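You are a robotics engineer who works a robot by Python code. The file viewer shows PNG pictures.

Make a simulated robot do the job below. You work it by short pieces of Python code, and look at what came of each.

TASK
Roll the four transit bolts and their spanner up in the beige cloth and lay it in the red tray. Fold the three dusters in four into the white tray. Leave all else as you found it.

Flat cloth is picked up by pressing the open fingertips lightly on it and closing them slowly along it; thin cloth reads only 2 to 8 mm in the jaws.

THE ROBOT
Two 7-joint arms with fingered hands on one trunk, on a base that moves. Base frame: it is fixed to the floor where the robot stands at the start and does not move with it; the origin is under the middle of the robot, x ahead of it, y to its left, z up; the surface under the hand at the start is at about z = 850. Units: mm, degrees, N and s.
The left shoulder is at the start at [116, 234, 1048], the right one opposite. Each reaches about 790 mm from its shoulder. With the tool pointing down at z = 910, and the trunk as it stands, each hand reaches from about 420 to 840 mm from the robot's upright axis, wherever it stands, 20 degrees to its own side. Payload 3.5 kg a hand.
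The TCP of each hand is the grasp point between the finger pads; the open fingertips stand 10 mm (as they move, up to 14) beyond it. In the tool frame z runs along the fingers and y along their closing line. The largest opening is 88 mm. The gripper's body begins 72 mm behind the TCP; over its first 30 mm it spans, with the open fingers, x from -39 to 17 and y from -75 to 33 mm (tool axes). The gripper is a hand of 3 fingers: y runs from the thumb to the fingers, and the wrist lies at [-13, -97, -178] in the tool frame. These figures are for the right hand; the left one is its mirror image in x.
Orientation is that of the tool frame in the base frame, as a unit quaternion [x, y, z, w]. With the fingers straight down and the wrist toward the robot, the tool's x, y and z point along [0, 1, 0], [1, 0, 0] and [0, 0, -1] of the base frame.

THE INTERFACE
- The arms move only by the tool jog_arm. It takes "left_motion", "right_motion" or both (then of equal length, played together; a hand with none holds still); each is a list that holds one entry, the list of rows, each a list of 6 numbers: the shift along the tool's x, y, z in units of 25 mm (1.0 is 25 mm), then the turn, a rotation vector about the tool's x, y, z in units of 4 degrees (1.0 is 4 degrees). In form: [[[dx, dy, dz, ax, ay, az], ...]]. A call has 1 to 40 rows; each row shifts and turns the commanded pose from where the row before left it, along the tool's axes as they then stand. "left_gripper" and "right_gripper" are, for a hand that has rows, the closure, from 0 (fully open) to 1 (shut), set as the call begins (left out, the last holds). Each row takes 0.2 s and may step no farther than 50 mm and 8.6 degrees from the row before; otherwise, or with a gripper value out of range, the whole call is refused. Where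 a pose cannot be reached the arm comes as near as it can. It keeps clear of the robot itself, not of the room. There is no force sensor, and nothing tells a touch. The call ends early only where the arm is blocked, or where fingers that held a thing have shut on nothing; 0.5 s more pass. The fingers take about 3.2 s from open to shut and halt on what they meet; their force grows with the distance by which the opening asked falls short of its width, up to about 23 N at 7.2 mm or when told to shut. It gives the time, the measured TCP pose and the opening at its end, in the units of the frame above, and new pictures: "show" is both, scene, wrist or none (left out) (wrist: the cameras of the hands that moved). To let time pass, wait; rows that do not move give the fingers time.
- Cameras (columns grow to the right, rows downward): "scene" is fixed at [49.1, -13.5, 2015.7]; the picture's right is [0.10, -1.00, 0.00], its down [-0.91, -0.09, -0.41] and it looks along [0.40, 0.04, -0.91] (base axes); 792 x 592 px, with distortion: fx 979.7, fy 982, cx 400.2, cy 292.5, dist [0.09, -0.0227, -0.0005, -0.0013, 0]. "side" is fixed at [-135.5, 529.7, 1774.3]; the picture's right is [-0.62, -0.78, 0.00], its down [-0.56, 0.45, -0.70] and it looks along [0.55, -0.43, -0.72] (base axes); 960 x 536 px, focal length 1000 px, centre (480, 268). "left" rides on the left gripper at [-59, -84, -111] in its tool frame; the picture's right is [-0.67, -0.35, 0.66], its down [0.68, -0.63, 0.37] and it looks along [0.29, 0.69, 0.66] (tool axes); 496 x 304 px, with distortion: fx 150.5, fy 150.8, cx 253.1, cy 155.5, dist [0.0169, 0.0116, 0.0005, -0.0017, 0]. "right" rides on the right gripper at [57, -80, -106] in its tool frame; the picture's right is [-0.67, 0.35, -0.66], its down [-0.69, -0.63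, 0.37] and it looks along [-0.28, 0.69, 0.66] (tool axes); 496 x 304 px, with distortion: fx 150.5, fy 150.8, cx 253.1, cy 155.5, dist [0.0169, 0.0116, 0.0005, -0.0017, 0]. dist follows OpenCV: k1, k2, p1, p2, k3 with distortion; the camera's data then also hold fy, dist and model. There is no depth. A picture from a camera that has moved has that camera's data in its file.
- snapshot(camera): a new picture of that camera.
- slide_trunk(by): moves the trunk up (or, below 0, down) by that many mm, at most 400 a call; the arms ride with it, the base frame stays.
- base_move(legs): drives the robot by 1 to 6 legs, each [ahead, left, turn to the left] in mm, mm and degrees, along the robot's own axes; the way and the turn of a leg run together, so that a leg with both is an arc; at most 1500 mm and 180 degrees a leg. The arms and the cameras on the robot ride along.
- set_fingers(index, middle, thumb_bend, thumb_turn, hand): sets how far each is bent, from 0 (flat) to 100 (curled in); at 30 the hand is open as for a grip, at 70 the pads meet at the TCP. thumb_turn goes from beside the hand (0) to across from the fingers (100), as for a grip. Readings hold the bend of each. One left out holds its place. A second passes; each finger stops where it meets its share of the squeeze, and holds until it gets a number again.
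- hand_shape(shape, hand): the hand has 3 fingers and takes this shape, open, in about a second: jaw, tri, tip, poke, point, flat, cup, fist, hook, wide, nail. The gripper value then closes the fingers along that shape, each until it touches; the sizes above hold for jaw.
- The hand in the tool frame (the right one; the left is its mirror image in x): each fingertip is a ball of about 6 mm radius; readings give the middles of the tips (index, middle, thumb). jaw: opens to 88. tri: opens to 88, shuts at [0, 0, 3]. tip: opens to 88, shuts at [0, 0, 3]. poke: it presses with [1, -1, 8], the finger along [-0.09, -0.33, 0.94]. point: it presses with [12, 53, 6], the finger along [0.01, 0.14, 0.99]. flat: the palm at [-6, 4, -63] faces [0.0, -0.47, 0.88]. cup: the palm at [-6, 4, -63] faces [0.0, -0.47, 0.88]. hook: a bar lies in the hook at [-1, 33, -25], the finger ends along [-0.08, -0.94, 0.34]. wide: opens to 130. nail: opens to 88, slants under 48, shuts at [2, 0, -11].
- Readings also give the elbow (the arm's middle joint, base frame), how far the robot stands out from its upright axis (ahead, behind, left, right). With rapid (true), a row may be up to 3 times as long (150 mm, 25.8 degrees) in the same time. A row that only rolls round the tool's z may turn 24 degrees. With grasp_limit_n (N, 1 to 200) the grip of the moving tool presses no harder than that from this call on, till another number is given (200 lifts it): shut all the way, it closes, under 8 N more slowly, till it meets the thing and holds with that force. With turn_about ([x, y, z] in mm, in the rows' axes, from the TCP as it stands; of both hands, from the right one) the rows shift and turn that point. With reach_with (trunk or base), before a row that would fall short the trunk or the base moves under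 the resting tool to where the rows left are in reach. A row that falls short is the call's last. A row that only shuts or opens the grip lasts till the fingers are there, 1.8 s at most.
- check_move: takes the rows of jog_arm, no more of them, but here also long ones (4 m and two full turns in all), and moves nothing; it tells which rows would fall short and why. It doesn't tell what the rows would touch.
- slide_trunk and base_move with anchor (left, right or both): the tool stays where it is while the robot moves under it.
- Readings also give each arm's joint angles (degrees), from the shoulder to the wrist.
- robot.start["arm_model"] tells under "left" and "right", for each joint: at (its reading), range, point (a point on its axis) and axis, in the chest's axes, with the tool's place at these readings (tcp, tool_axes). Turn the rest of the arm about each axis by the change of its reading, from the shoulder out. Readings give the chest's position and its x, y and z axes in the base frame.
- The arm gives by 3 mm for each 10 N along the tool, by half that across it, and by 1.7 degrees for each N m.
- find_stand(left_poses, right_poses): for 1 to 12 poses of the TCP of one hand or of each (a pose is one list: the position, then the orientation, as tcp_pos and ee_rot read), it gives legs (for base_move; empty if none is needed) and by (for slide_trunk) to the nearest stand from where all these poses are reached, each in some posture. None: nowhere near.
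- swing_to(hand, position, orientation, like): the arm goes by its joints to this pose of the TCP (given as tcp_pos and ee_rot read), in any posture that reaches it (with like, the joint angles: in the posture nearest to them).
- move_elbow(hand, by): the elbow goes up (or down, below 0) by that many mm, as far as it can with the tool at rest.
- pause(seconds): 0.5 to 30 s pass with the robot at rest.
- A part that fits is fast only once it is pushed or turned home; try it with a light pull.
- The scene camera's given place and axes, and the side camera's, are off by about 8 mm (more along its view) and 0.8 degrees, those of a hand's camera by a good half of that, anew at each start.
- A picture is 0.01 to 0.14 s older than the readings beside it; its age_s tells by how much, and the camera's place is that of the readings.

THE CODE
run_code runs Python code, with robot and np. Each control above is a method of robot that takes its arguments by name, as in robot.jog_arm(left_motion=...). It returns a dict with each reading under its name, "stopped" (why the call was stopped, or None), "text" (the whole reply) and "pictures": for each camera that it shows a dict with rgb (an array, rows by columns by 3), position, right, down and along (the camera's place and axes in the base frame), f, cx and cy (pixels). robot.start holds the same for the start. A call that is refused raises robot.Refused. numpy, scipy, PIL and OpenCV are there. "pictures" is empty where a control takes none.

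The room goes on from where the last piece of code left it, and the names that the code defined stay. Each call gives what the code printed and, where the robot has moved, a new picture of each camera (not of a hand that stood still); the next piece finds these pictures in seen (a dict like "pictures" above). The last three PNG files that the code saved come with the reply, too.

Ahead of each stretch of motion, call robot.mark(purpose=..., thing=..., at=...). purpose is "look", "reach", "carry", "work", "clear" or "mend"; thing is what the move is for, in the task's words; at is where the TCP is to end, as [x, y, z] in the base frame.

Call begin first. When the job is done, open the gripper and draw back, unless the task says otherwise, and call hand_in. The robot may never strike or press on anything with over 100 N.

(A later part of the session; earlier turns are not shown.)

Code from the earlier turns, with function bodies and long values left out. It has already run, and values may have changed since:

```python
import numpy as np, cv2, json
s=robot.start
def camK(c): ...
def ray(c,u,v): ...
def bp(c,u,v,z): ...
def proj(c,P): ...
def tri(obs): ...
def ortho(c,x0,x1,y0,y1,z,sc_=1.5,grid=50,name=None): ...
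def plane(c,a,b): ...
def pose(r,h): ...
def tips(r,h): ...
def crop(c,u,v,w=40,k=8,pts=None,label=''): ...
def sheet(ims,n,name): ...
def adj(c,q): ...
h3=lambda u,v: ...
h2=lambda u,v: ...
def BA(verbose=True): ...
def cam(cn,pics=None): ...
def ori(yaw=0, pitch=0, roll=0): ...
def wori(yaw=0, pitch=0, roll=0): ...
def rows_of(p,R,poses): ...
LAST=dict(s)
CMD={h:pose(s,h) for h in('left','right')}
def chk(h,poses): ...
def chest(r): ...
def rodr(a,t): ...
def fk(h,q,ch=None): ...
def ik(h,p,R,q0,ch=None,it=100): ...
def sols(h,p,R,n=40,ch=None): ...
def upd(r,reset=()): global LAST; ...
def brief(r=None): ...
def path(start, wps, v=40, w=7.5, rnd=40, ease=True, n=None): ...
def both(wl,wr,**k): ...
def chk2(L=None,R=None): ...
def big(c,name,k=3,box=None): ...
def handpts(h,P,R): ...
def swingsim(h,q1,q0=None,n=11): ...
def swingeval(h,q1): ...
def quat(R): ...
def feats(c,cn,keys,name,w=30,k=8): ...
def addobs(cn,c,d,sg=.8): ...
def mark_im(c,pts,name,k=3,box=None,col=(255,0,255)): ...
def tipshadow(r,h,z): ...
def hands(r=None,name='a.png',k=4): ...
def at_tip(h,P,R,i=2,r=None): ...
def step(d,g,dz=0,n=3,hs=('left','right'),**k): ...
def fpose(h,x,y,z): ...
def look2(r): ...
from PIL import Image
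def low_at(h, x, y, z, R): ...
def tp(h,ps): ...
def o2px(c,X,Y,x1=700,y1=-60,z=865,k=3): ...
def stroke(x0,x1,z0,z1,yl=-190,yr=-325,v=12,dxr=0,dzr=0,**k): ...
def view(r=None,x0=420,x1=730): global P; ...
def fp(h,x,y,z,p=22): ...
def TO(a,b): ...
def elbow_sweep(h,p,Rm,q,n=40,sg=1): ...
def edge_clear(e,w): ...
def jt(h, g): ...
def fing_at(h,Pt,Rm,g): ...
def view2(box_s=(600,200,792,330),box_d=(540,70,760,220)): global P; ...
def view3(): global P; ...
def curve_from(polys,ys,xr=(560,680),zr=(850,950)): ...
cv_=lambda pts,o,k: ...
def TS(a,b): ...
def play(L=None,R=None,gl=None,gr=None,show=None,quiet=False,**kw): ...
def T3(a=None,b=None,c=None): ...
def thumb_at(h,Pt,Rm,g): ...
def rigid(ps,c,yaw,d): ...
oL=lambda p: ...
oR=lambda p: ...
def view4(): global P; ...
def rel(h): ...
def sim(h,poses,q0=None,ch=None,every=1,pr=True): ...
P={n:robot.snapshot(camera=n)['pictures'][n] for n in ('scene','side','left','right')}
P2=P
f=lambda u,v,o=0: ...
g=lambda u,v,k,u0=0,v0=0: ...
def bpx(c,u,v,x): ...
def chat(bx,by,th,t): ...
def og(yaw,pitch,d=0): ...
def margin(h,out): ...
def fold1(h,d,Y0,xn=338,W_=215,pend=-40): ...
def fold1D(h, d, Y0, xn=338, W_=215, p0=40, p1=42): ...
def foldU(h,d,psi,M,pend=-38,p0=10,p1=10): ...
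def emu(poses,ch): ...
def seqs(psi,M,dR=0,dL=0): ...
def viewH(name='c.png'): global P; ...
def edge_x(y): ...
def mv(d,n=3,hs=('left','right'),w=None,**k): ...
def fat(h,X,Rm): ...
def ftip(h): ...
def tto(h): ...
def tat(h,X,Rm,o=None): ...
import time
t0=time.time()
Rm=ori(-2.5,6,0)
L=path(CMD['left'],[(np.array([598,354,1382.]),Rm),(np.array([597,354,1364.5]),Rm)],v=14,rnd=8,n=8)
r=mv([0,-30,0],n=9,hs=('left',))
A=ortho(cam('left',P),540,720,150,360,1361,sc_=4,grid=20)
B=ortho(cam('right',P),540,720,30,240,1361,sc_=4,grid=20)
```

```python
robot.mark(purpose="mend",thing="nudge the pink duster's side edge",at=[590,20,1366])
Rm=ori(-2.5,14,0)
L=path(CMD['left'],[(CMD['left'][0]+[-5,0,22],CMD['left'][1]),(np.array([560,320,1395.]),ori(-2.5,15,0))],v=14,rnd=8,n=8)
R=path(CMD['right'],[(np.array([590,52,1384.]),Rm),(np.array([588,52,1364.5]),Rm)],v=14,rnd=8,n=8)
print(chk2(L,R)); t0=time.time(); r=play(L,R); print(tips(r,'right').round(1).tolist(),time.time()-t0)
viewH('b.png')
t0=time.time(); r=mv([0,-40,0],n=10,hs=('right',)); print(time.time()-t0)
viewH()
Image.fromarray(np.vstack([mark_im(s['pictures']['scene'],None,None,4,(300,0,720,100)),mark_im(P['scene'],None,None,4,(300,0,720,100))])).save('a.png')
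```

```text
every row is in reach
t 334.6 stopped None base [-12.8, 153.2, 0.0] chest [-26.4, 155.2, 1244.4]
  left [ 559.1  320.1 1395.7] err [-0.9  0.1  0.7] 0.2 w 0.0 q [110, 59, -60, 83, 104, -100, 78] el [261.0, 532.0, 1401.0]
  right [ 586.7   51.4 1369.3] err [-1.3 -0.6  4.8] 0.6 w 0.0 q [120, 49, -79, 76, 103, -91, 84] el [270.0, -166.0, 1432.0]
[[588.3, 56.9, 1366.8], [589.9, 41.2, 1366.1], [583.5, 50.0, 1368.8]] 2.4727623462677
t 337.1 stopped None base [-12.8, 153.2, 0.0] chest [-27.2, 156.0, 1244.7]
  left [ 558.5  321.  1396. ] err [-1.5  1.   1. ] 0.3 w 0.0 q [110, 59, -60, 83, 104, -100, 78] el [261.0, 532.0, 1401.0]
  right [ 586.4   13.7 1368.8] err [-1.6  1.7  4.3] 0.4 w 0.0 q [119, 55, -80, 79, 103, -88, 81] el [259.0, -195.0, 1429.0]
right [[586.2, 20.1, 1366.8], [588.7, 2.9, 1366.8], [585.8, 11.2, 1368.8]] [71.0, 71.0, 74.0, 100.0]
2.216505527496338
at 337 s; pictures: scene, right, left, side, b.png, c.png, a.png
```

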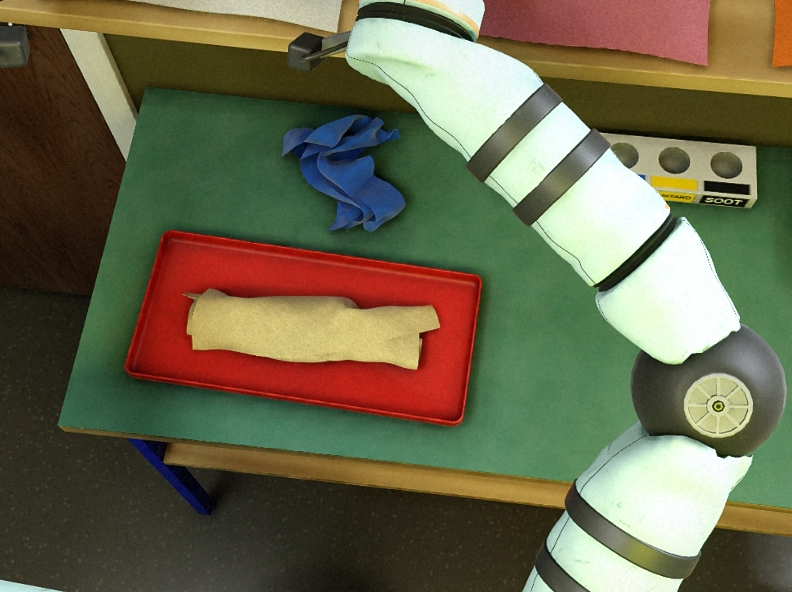

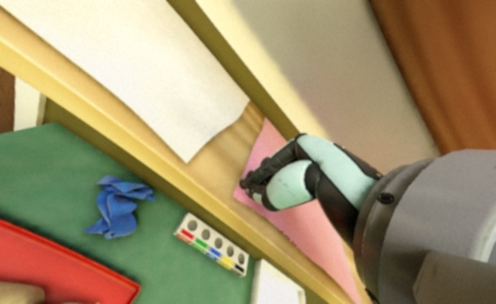

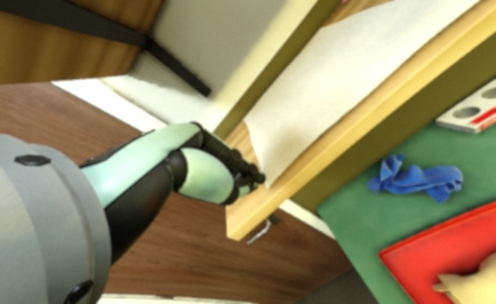

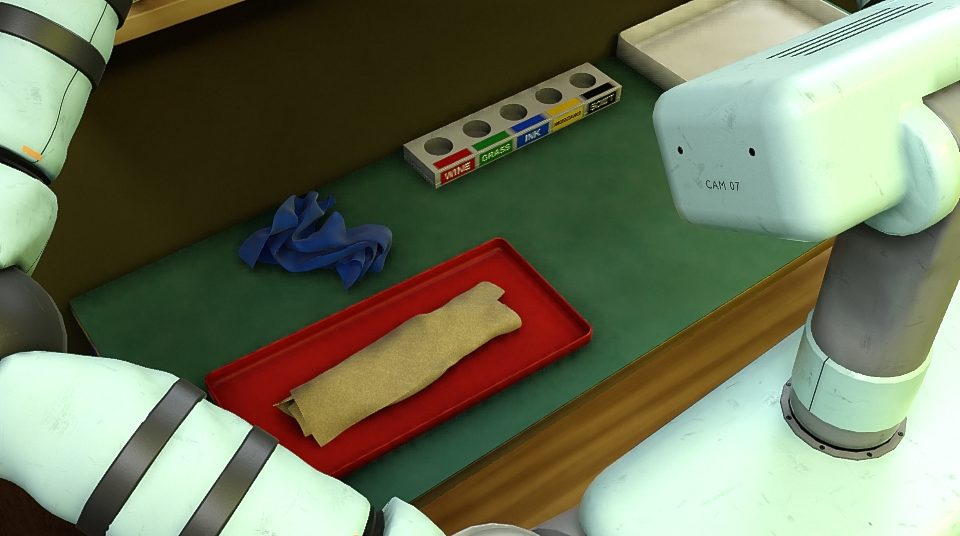

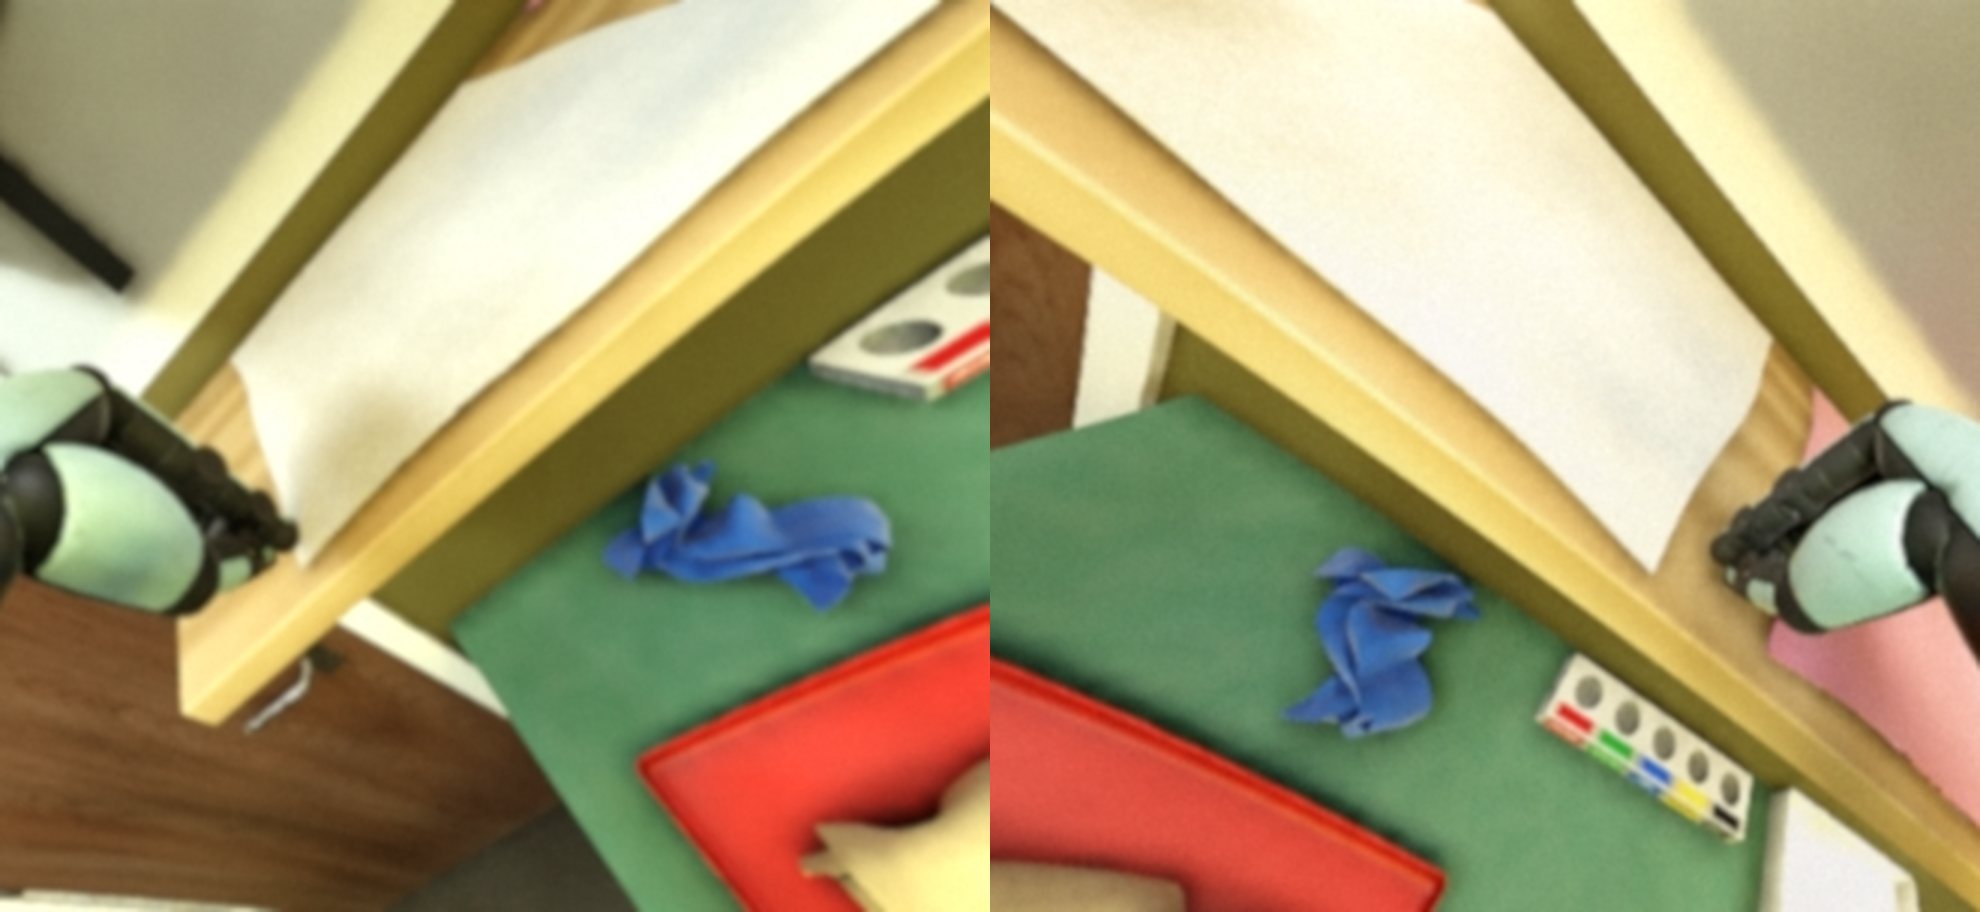

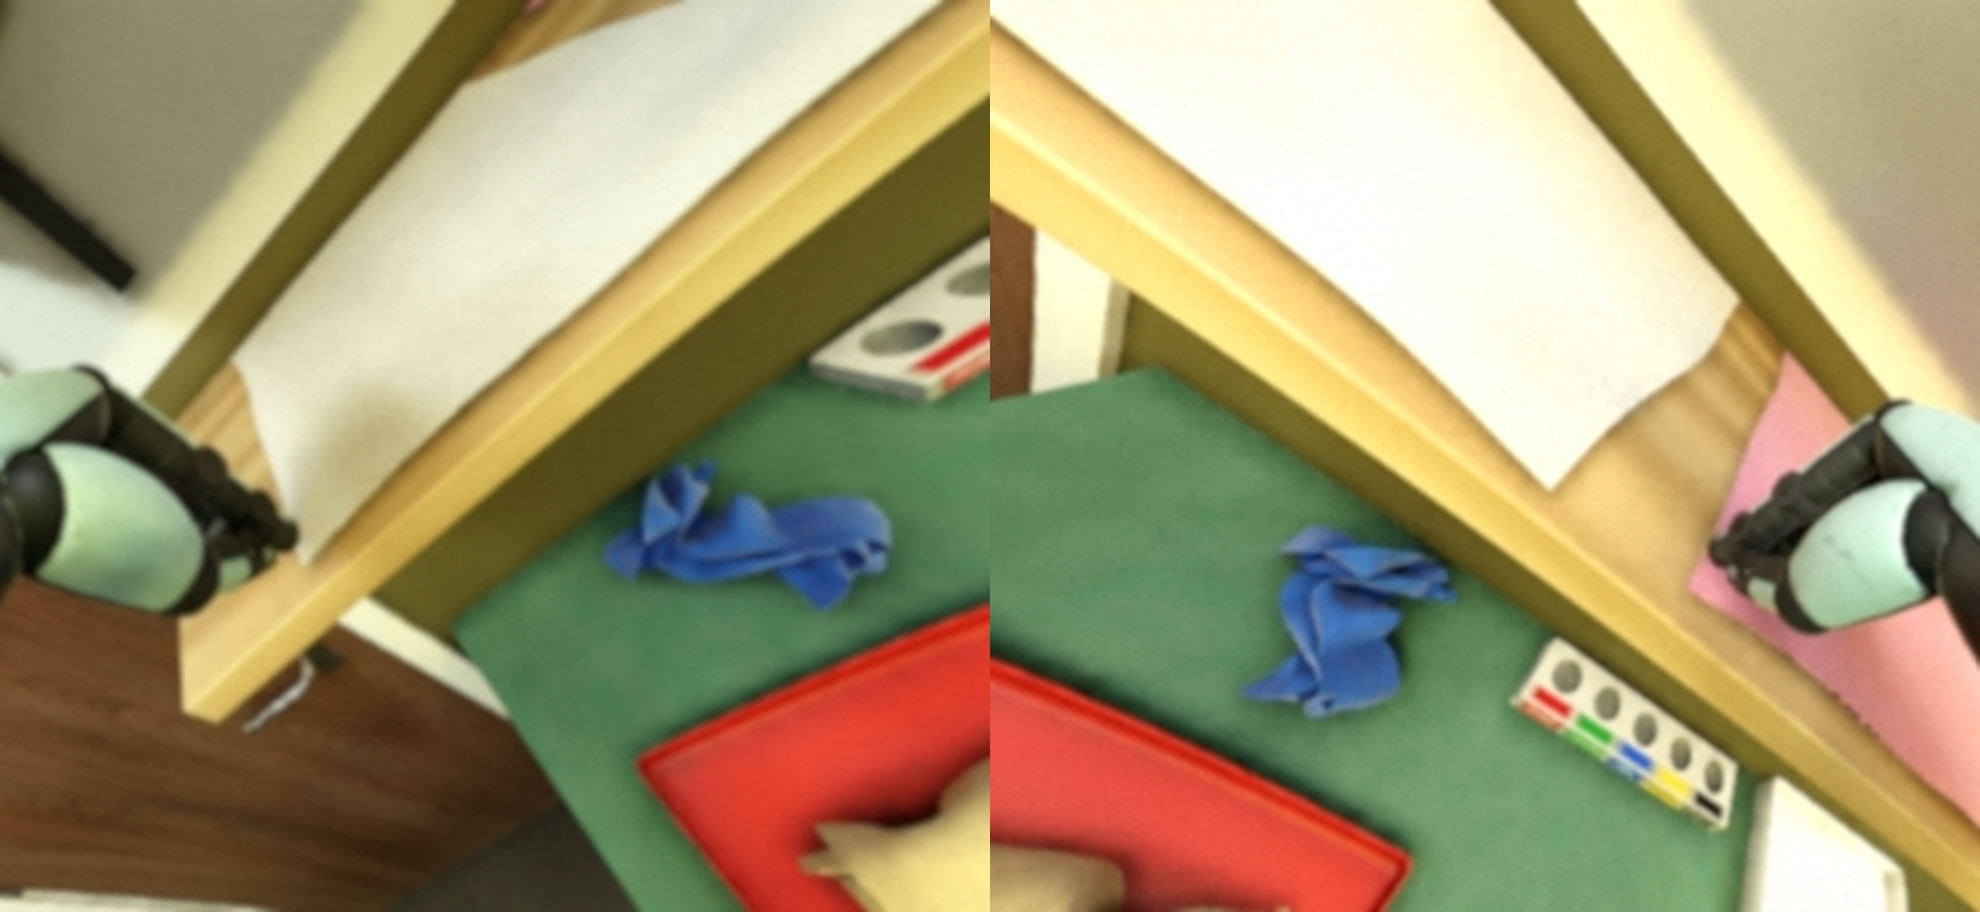

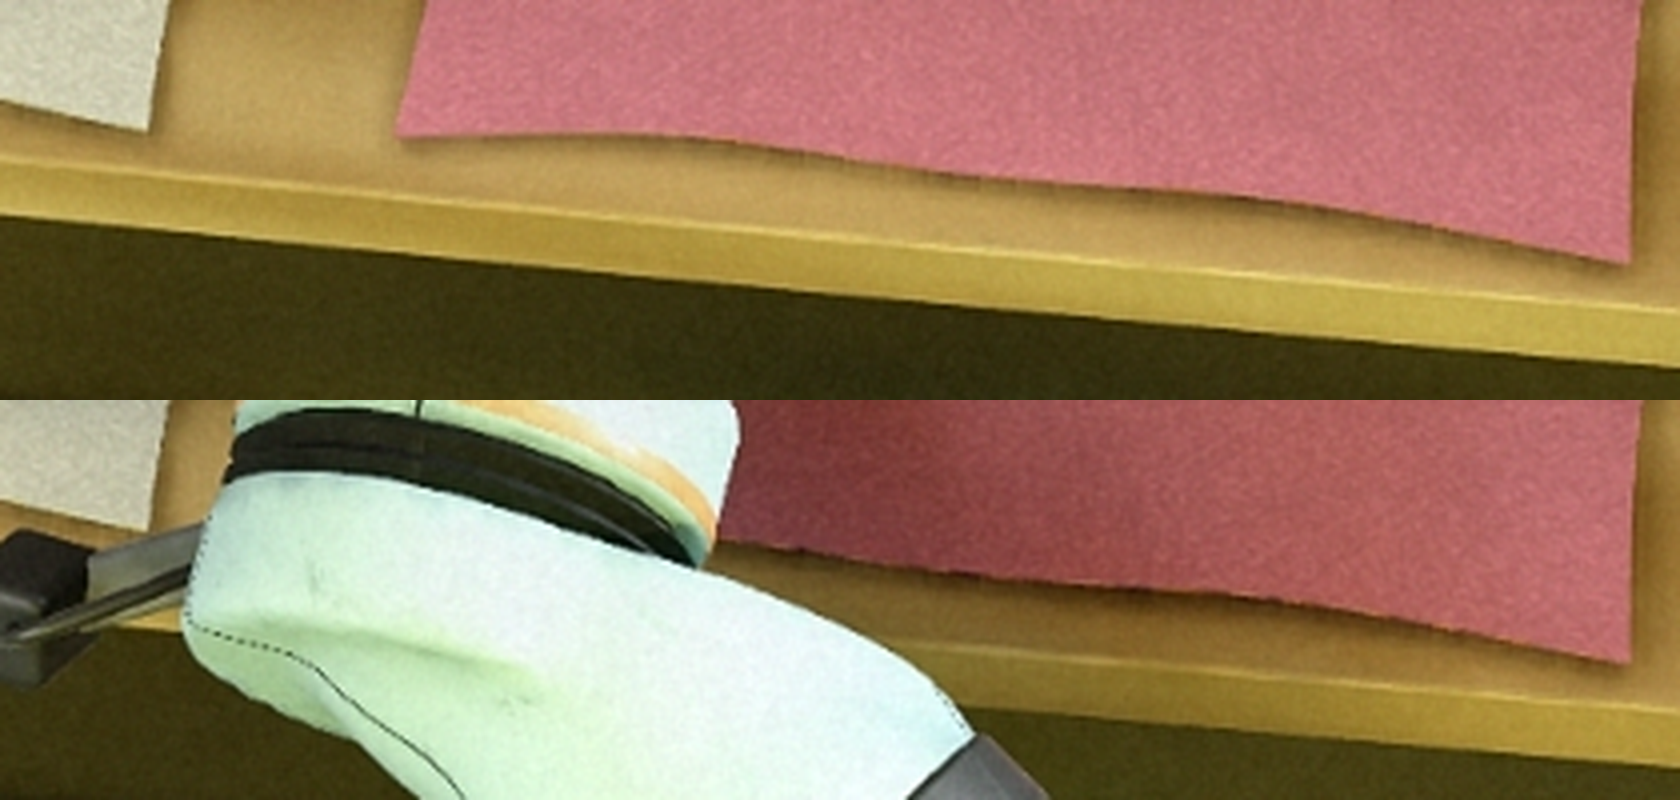

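```python
robot.mark(purpose="mend",thing="nudge the pink duster's corner",at=[535,12,1337])
Rm=ori(-2.5,38,0)
R=path(CMD['right'],[(CMD['right'][0]+[-8,4,20],CMD['right'][1]),(np.array([540,35,1385.]),ori(-2.5,24,0)),fat('right',[571,52,1385],Rm),fat('right',[571,52,1358.5],Rm)],v=14,rnd=8,n=14)
print(chk2(None,R)); play(None,R[:2],quiet=True); r=play(None,R[2:],gr=0); print(tips(r,'right').round(1).tolist())
viewH('b.png'); Pa=P
t0=time.time(); r=mv([0,-42,0],n=10,hs=('right',)); print(time.time()-t0)
viewH()
Image.fromarray(np.vstack([mark_im(Pa['scene'],None,None,4,(300,0,720,100)),mark_im(P['scene'],None,None,4,(300,0,720,100))])).save('a.png')
```

```text
every row is in reach
t 341.6 stopped None base [-12.8, 153.2, 0.0] chest [-26.9, 155.0, 1244.7]
  left [ 558.8  319.8 1395.9] err [-1.2 -0.2  0.9] 0.2 w 0.0 q [110, 59, -60, 83, 104, -100, 78] el [261.0, 532.0, 1401.0]
  right [ 529.9   56.4 1332.6] err [-0.1  0.2  2.8] 0.9 w 83.7 q [117, 60, -85, 115, 72, -94, 120] el [249.0, -221.0, 1422.0]
[[571.1, 59.8, 1365.2], [571.9, 45.6, 1363.8], [490.8, 57.7, 1300.7]]
t 344.1 stopped None base [-12.8, 153.2, 0.0] chest [-27.3, 156.4, 1244.9]
  left [ 558.7  321.5 1395.8] err [-1.3  1.5  0.8] 0.3 w 0.0 q [110, 59, -60, 83, 104, -100, 78] el [261.0, 532.0, 1401.0]
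  right [ 529.8   16.8 1334.4] err [-0.2  2.6  4.6] 1.3 w 81.9 q [116, 68, -85, 118, 69, -88, 115] el [228.0, -255.0, 1415.0]
right [[569.4, 20.0, 1364.3], [569.9, 5.3, 1363.7], [490.9, 17.7, 1302.3]] [31.0, 30.0, 33.0, 97.0]
2.1374340057373047
at 344 s; pictures: scene, right, side, b.png, c.png, a.png
```

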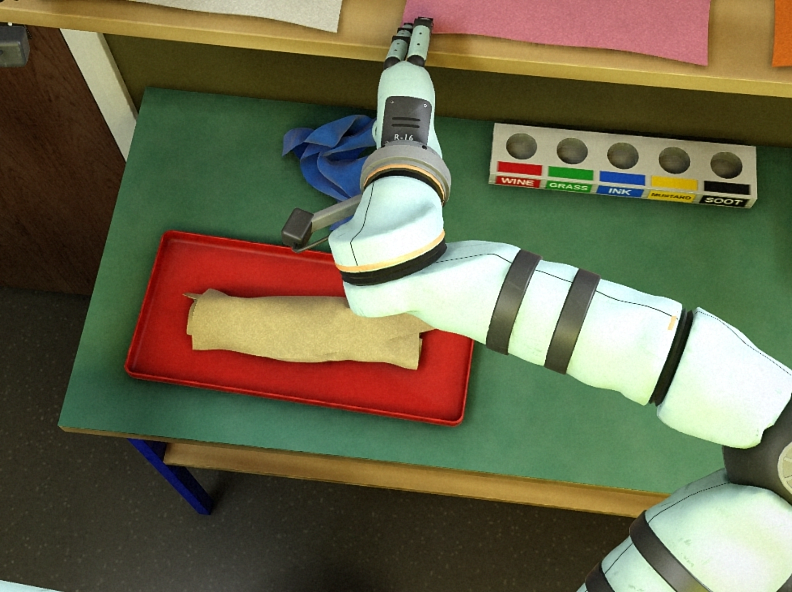

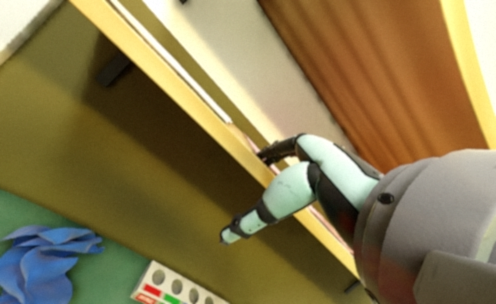

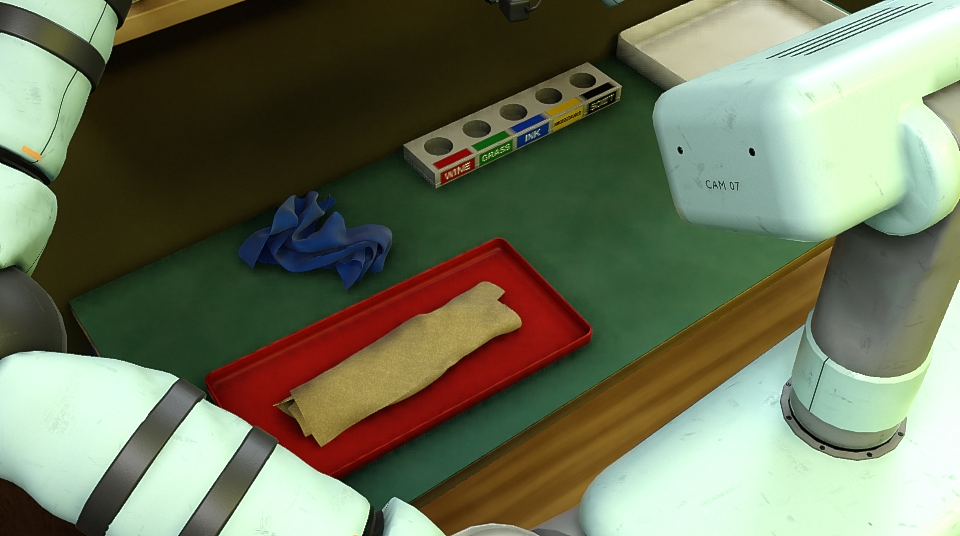

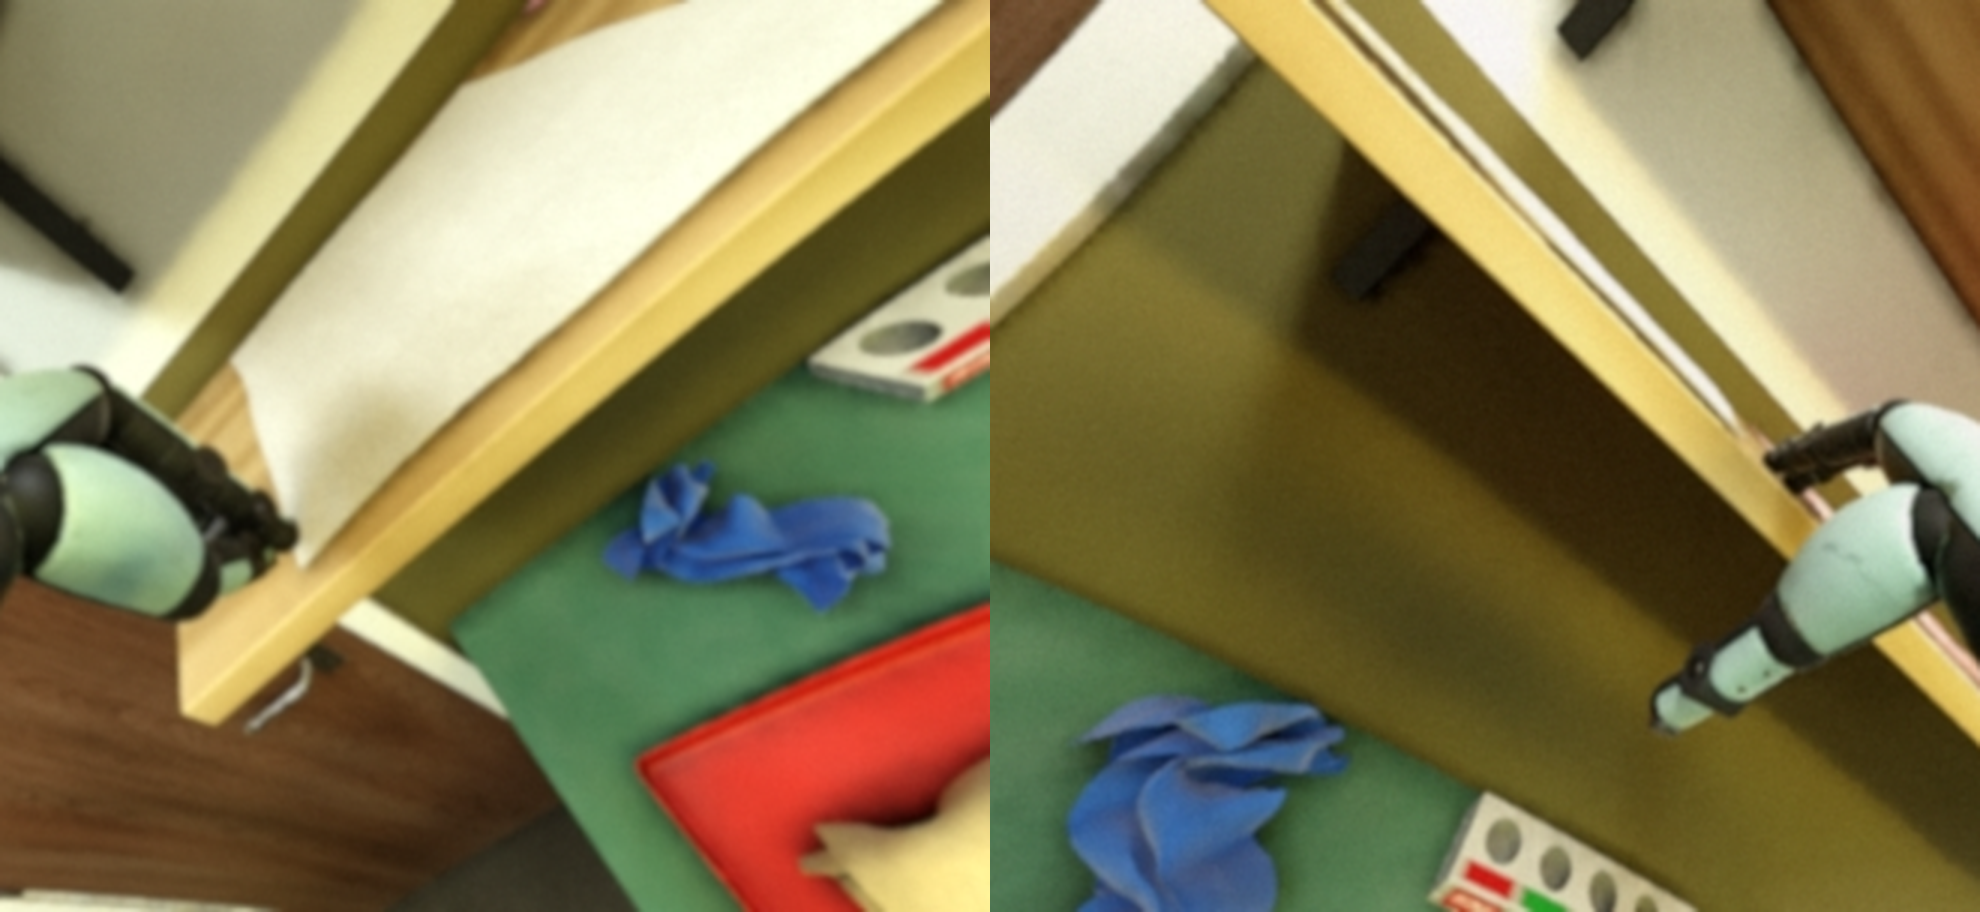

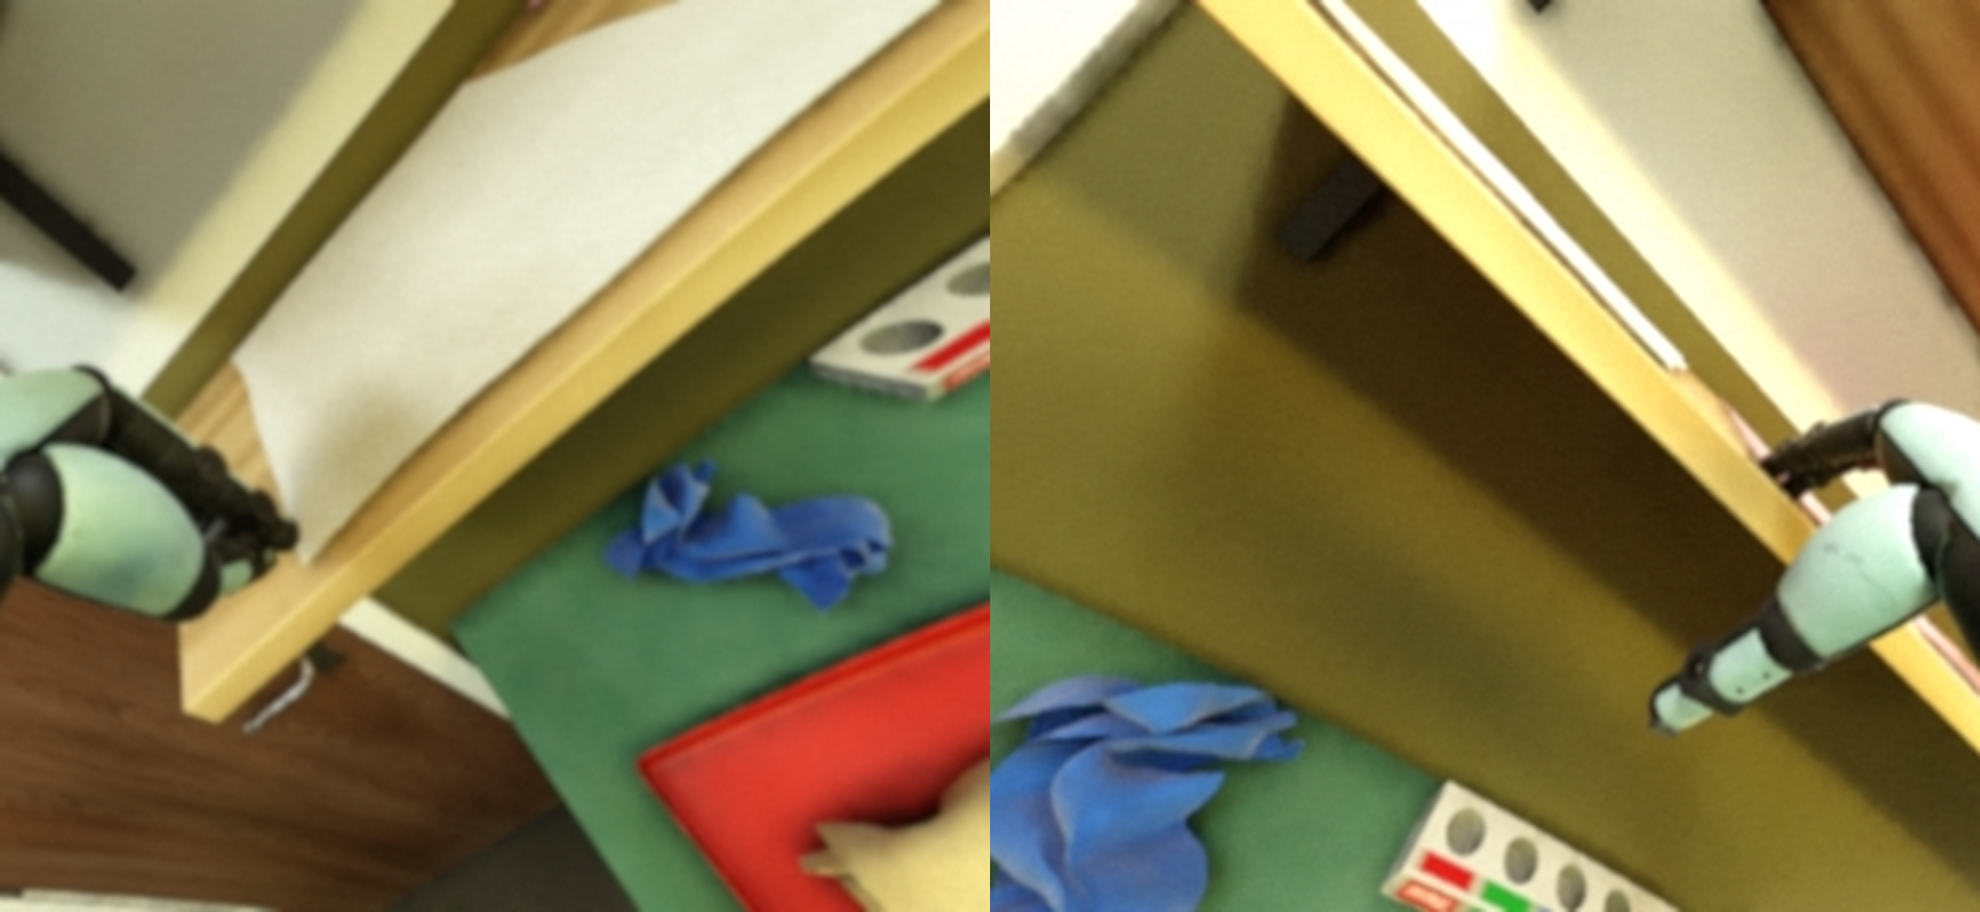

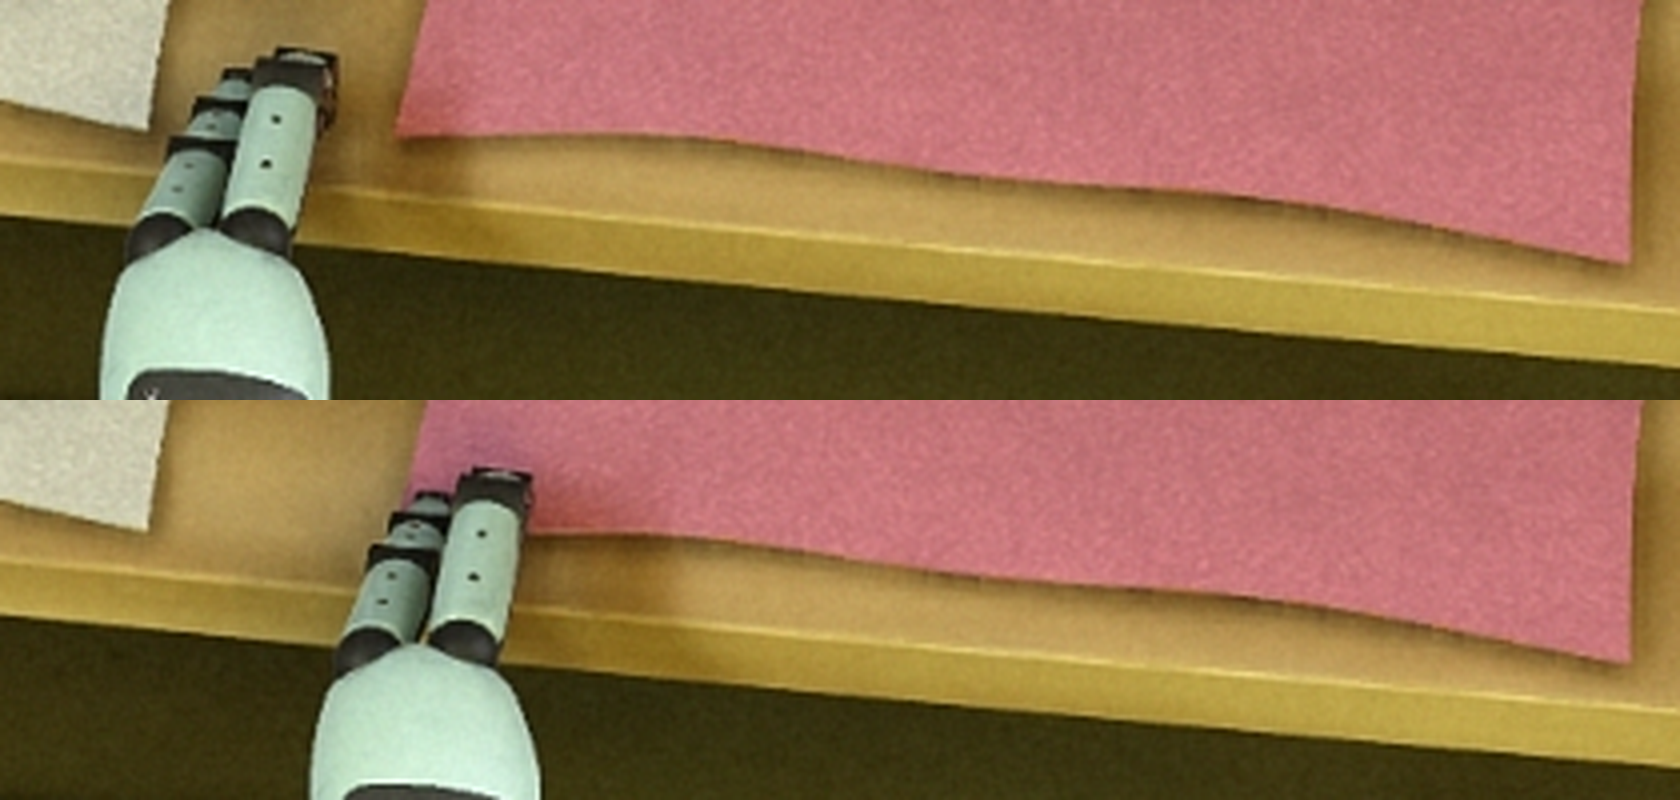

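```python
A=mark_im(P['right'],None,None,12,(195,95,330,225)); Image.fromarray(A).save('a.png')
A=mark_im(P2['scene'],None,None,4,(110,200,500,440)); B=mark_im(P['scene'],None,None,4,(110,200,500,440))
A=mark_im(P2['side'],None,None,4,(200,230,600,500)); B=mark_im(P['side'],None,None,4,(200,230,600,500))
Image.fromarray(np.clip(128+3*(A.astype(int)-B.astype(int)),0,255).astype(np.uint8)).save('b.png')
c5=cam('right',P); print(c5['position'])
Image.fromarray(mark_im(P2['right'],None,None,6,(250,0,496,304))).save('c.png')
```

```text
[ 390.8   86.8 1370. ]
at 344 s; pictures: a.png, b.png, c.png
```

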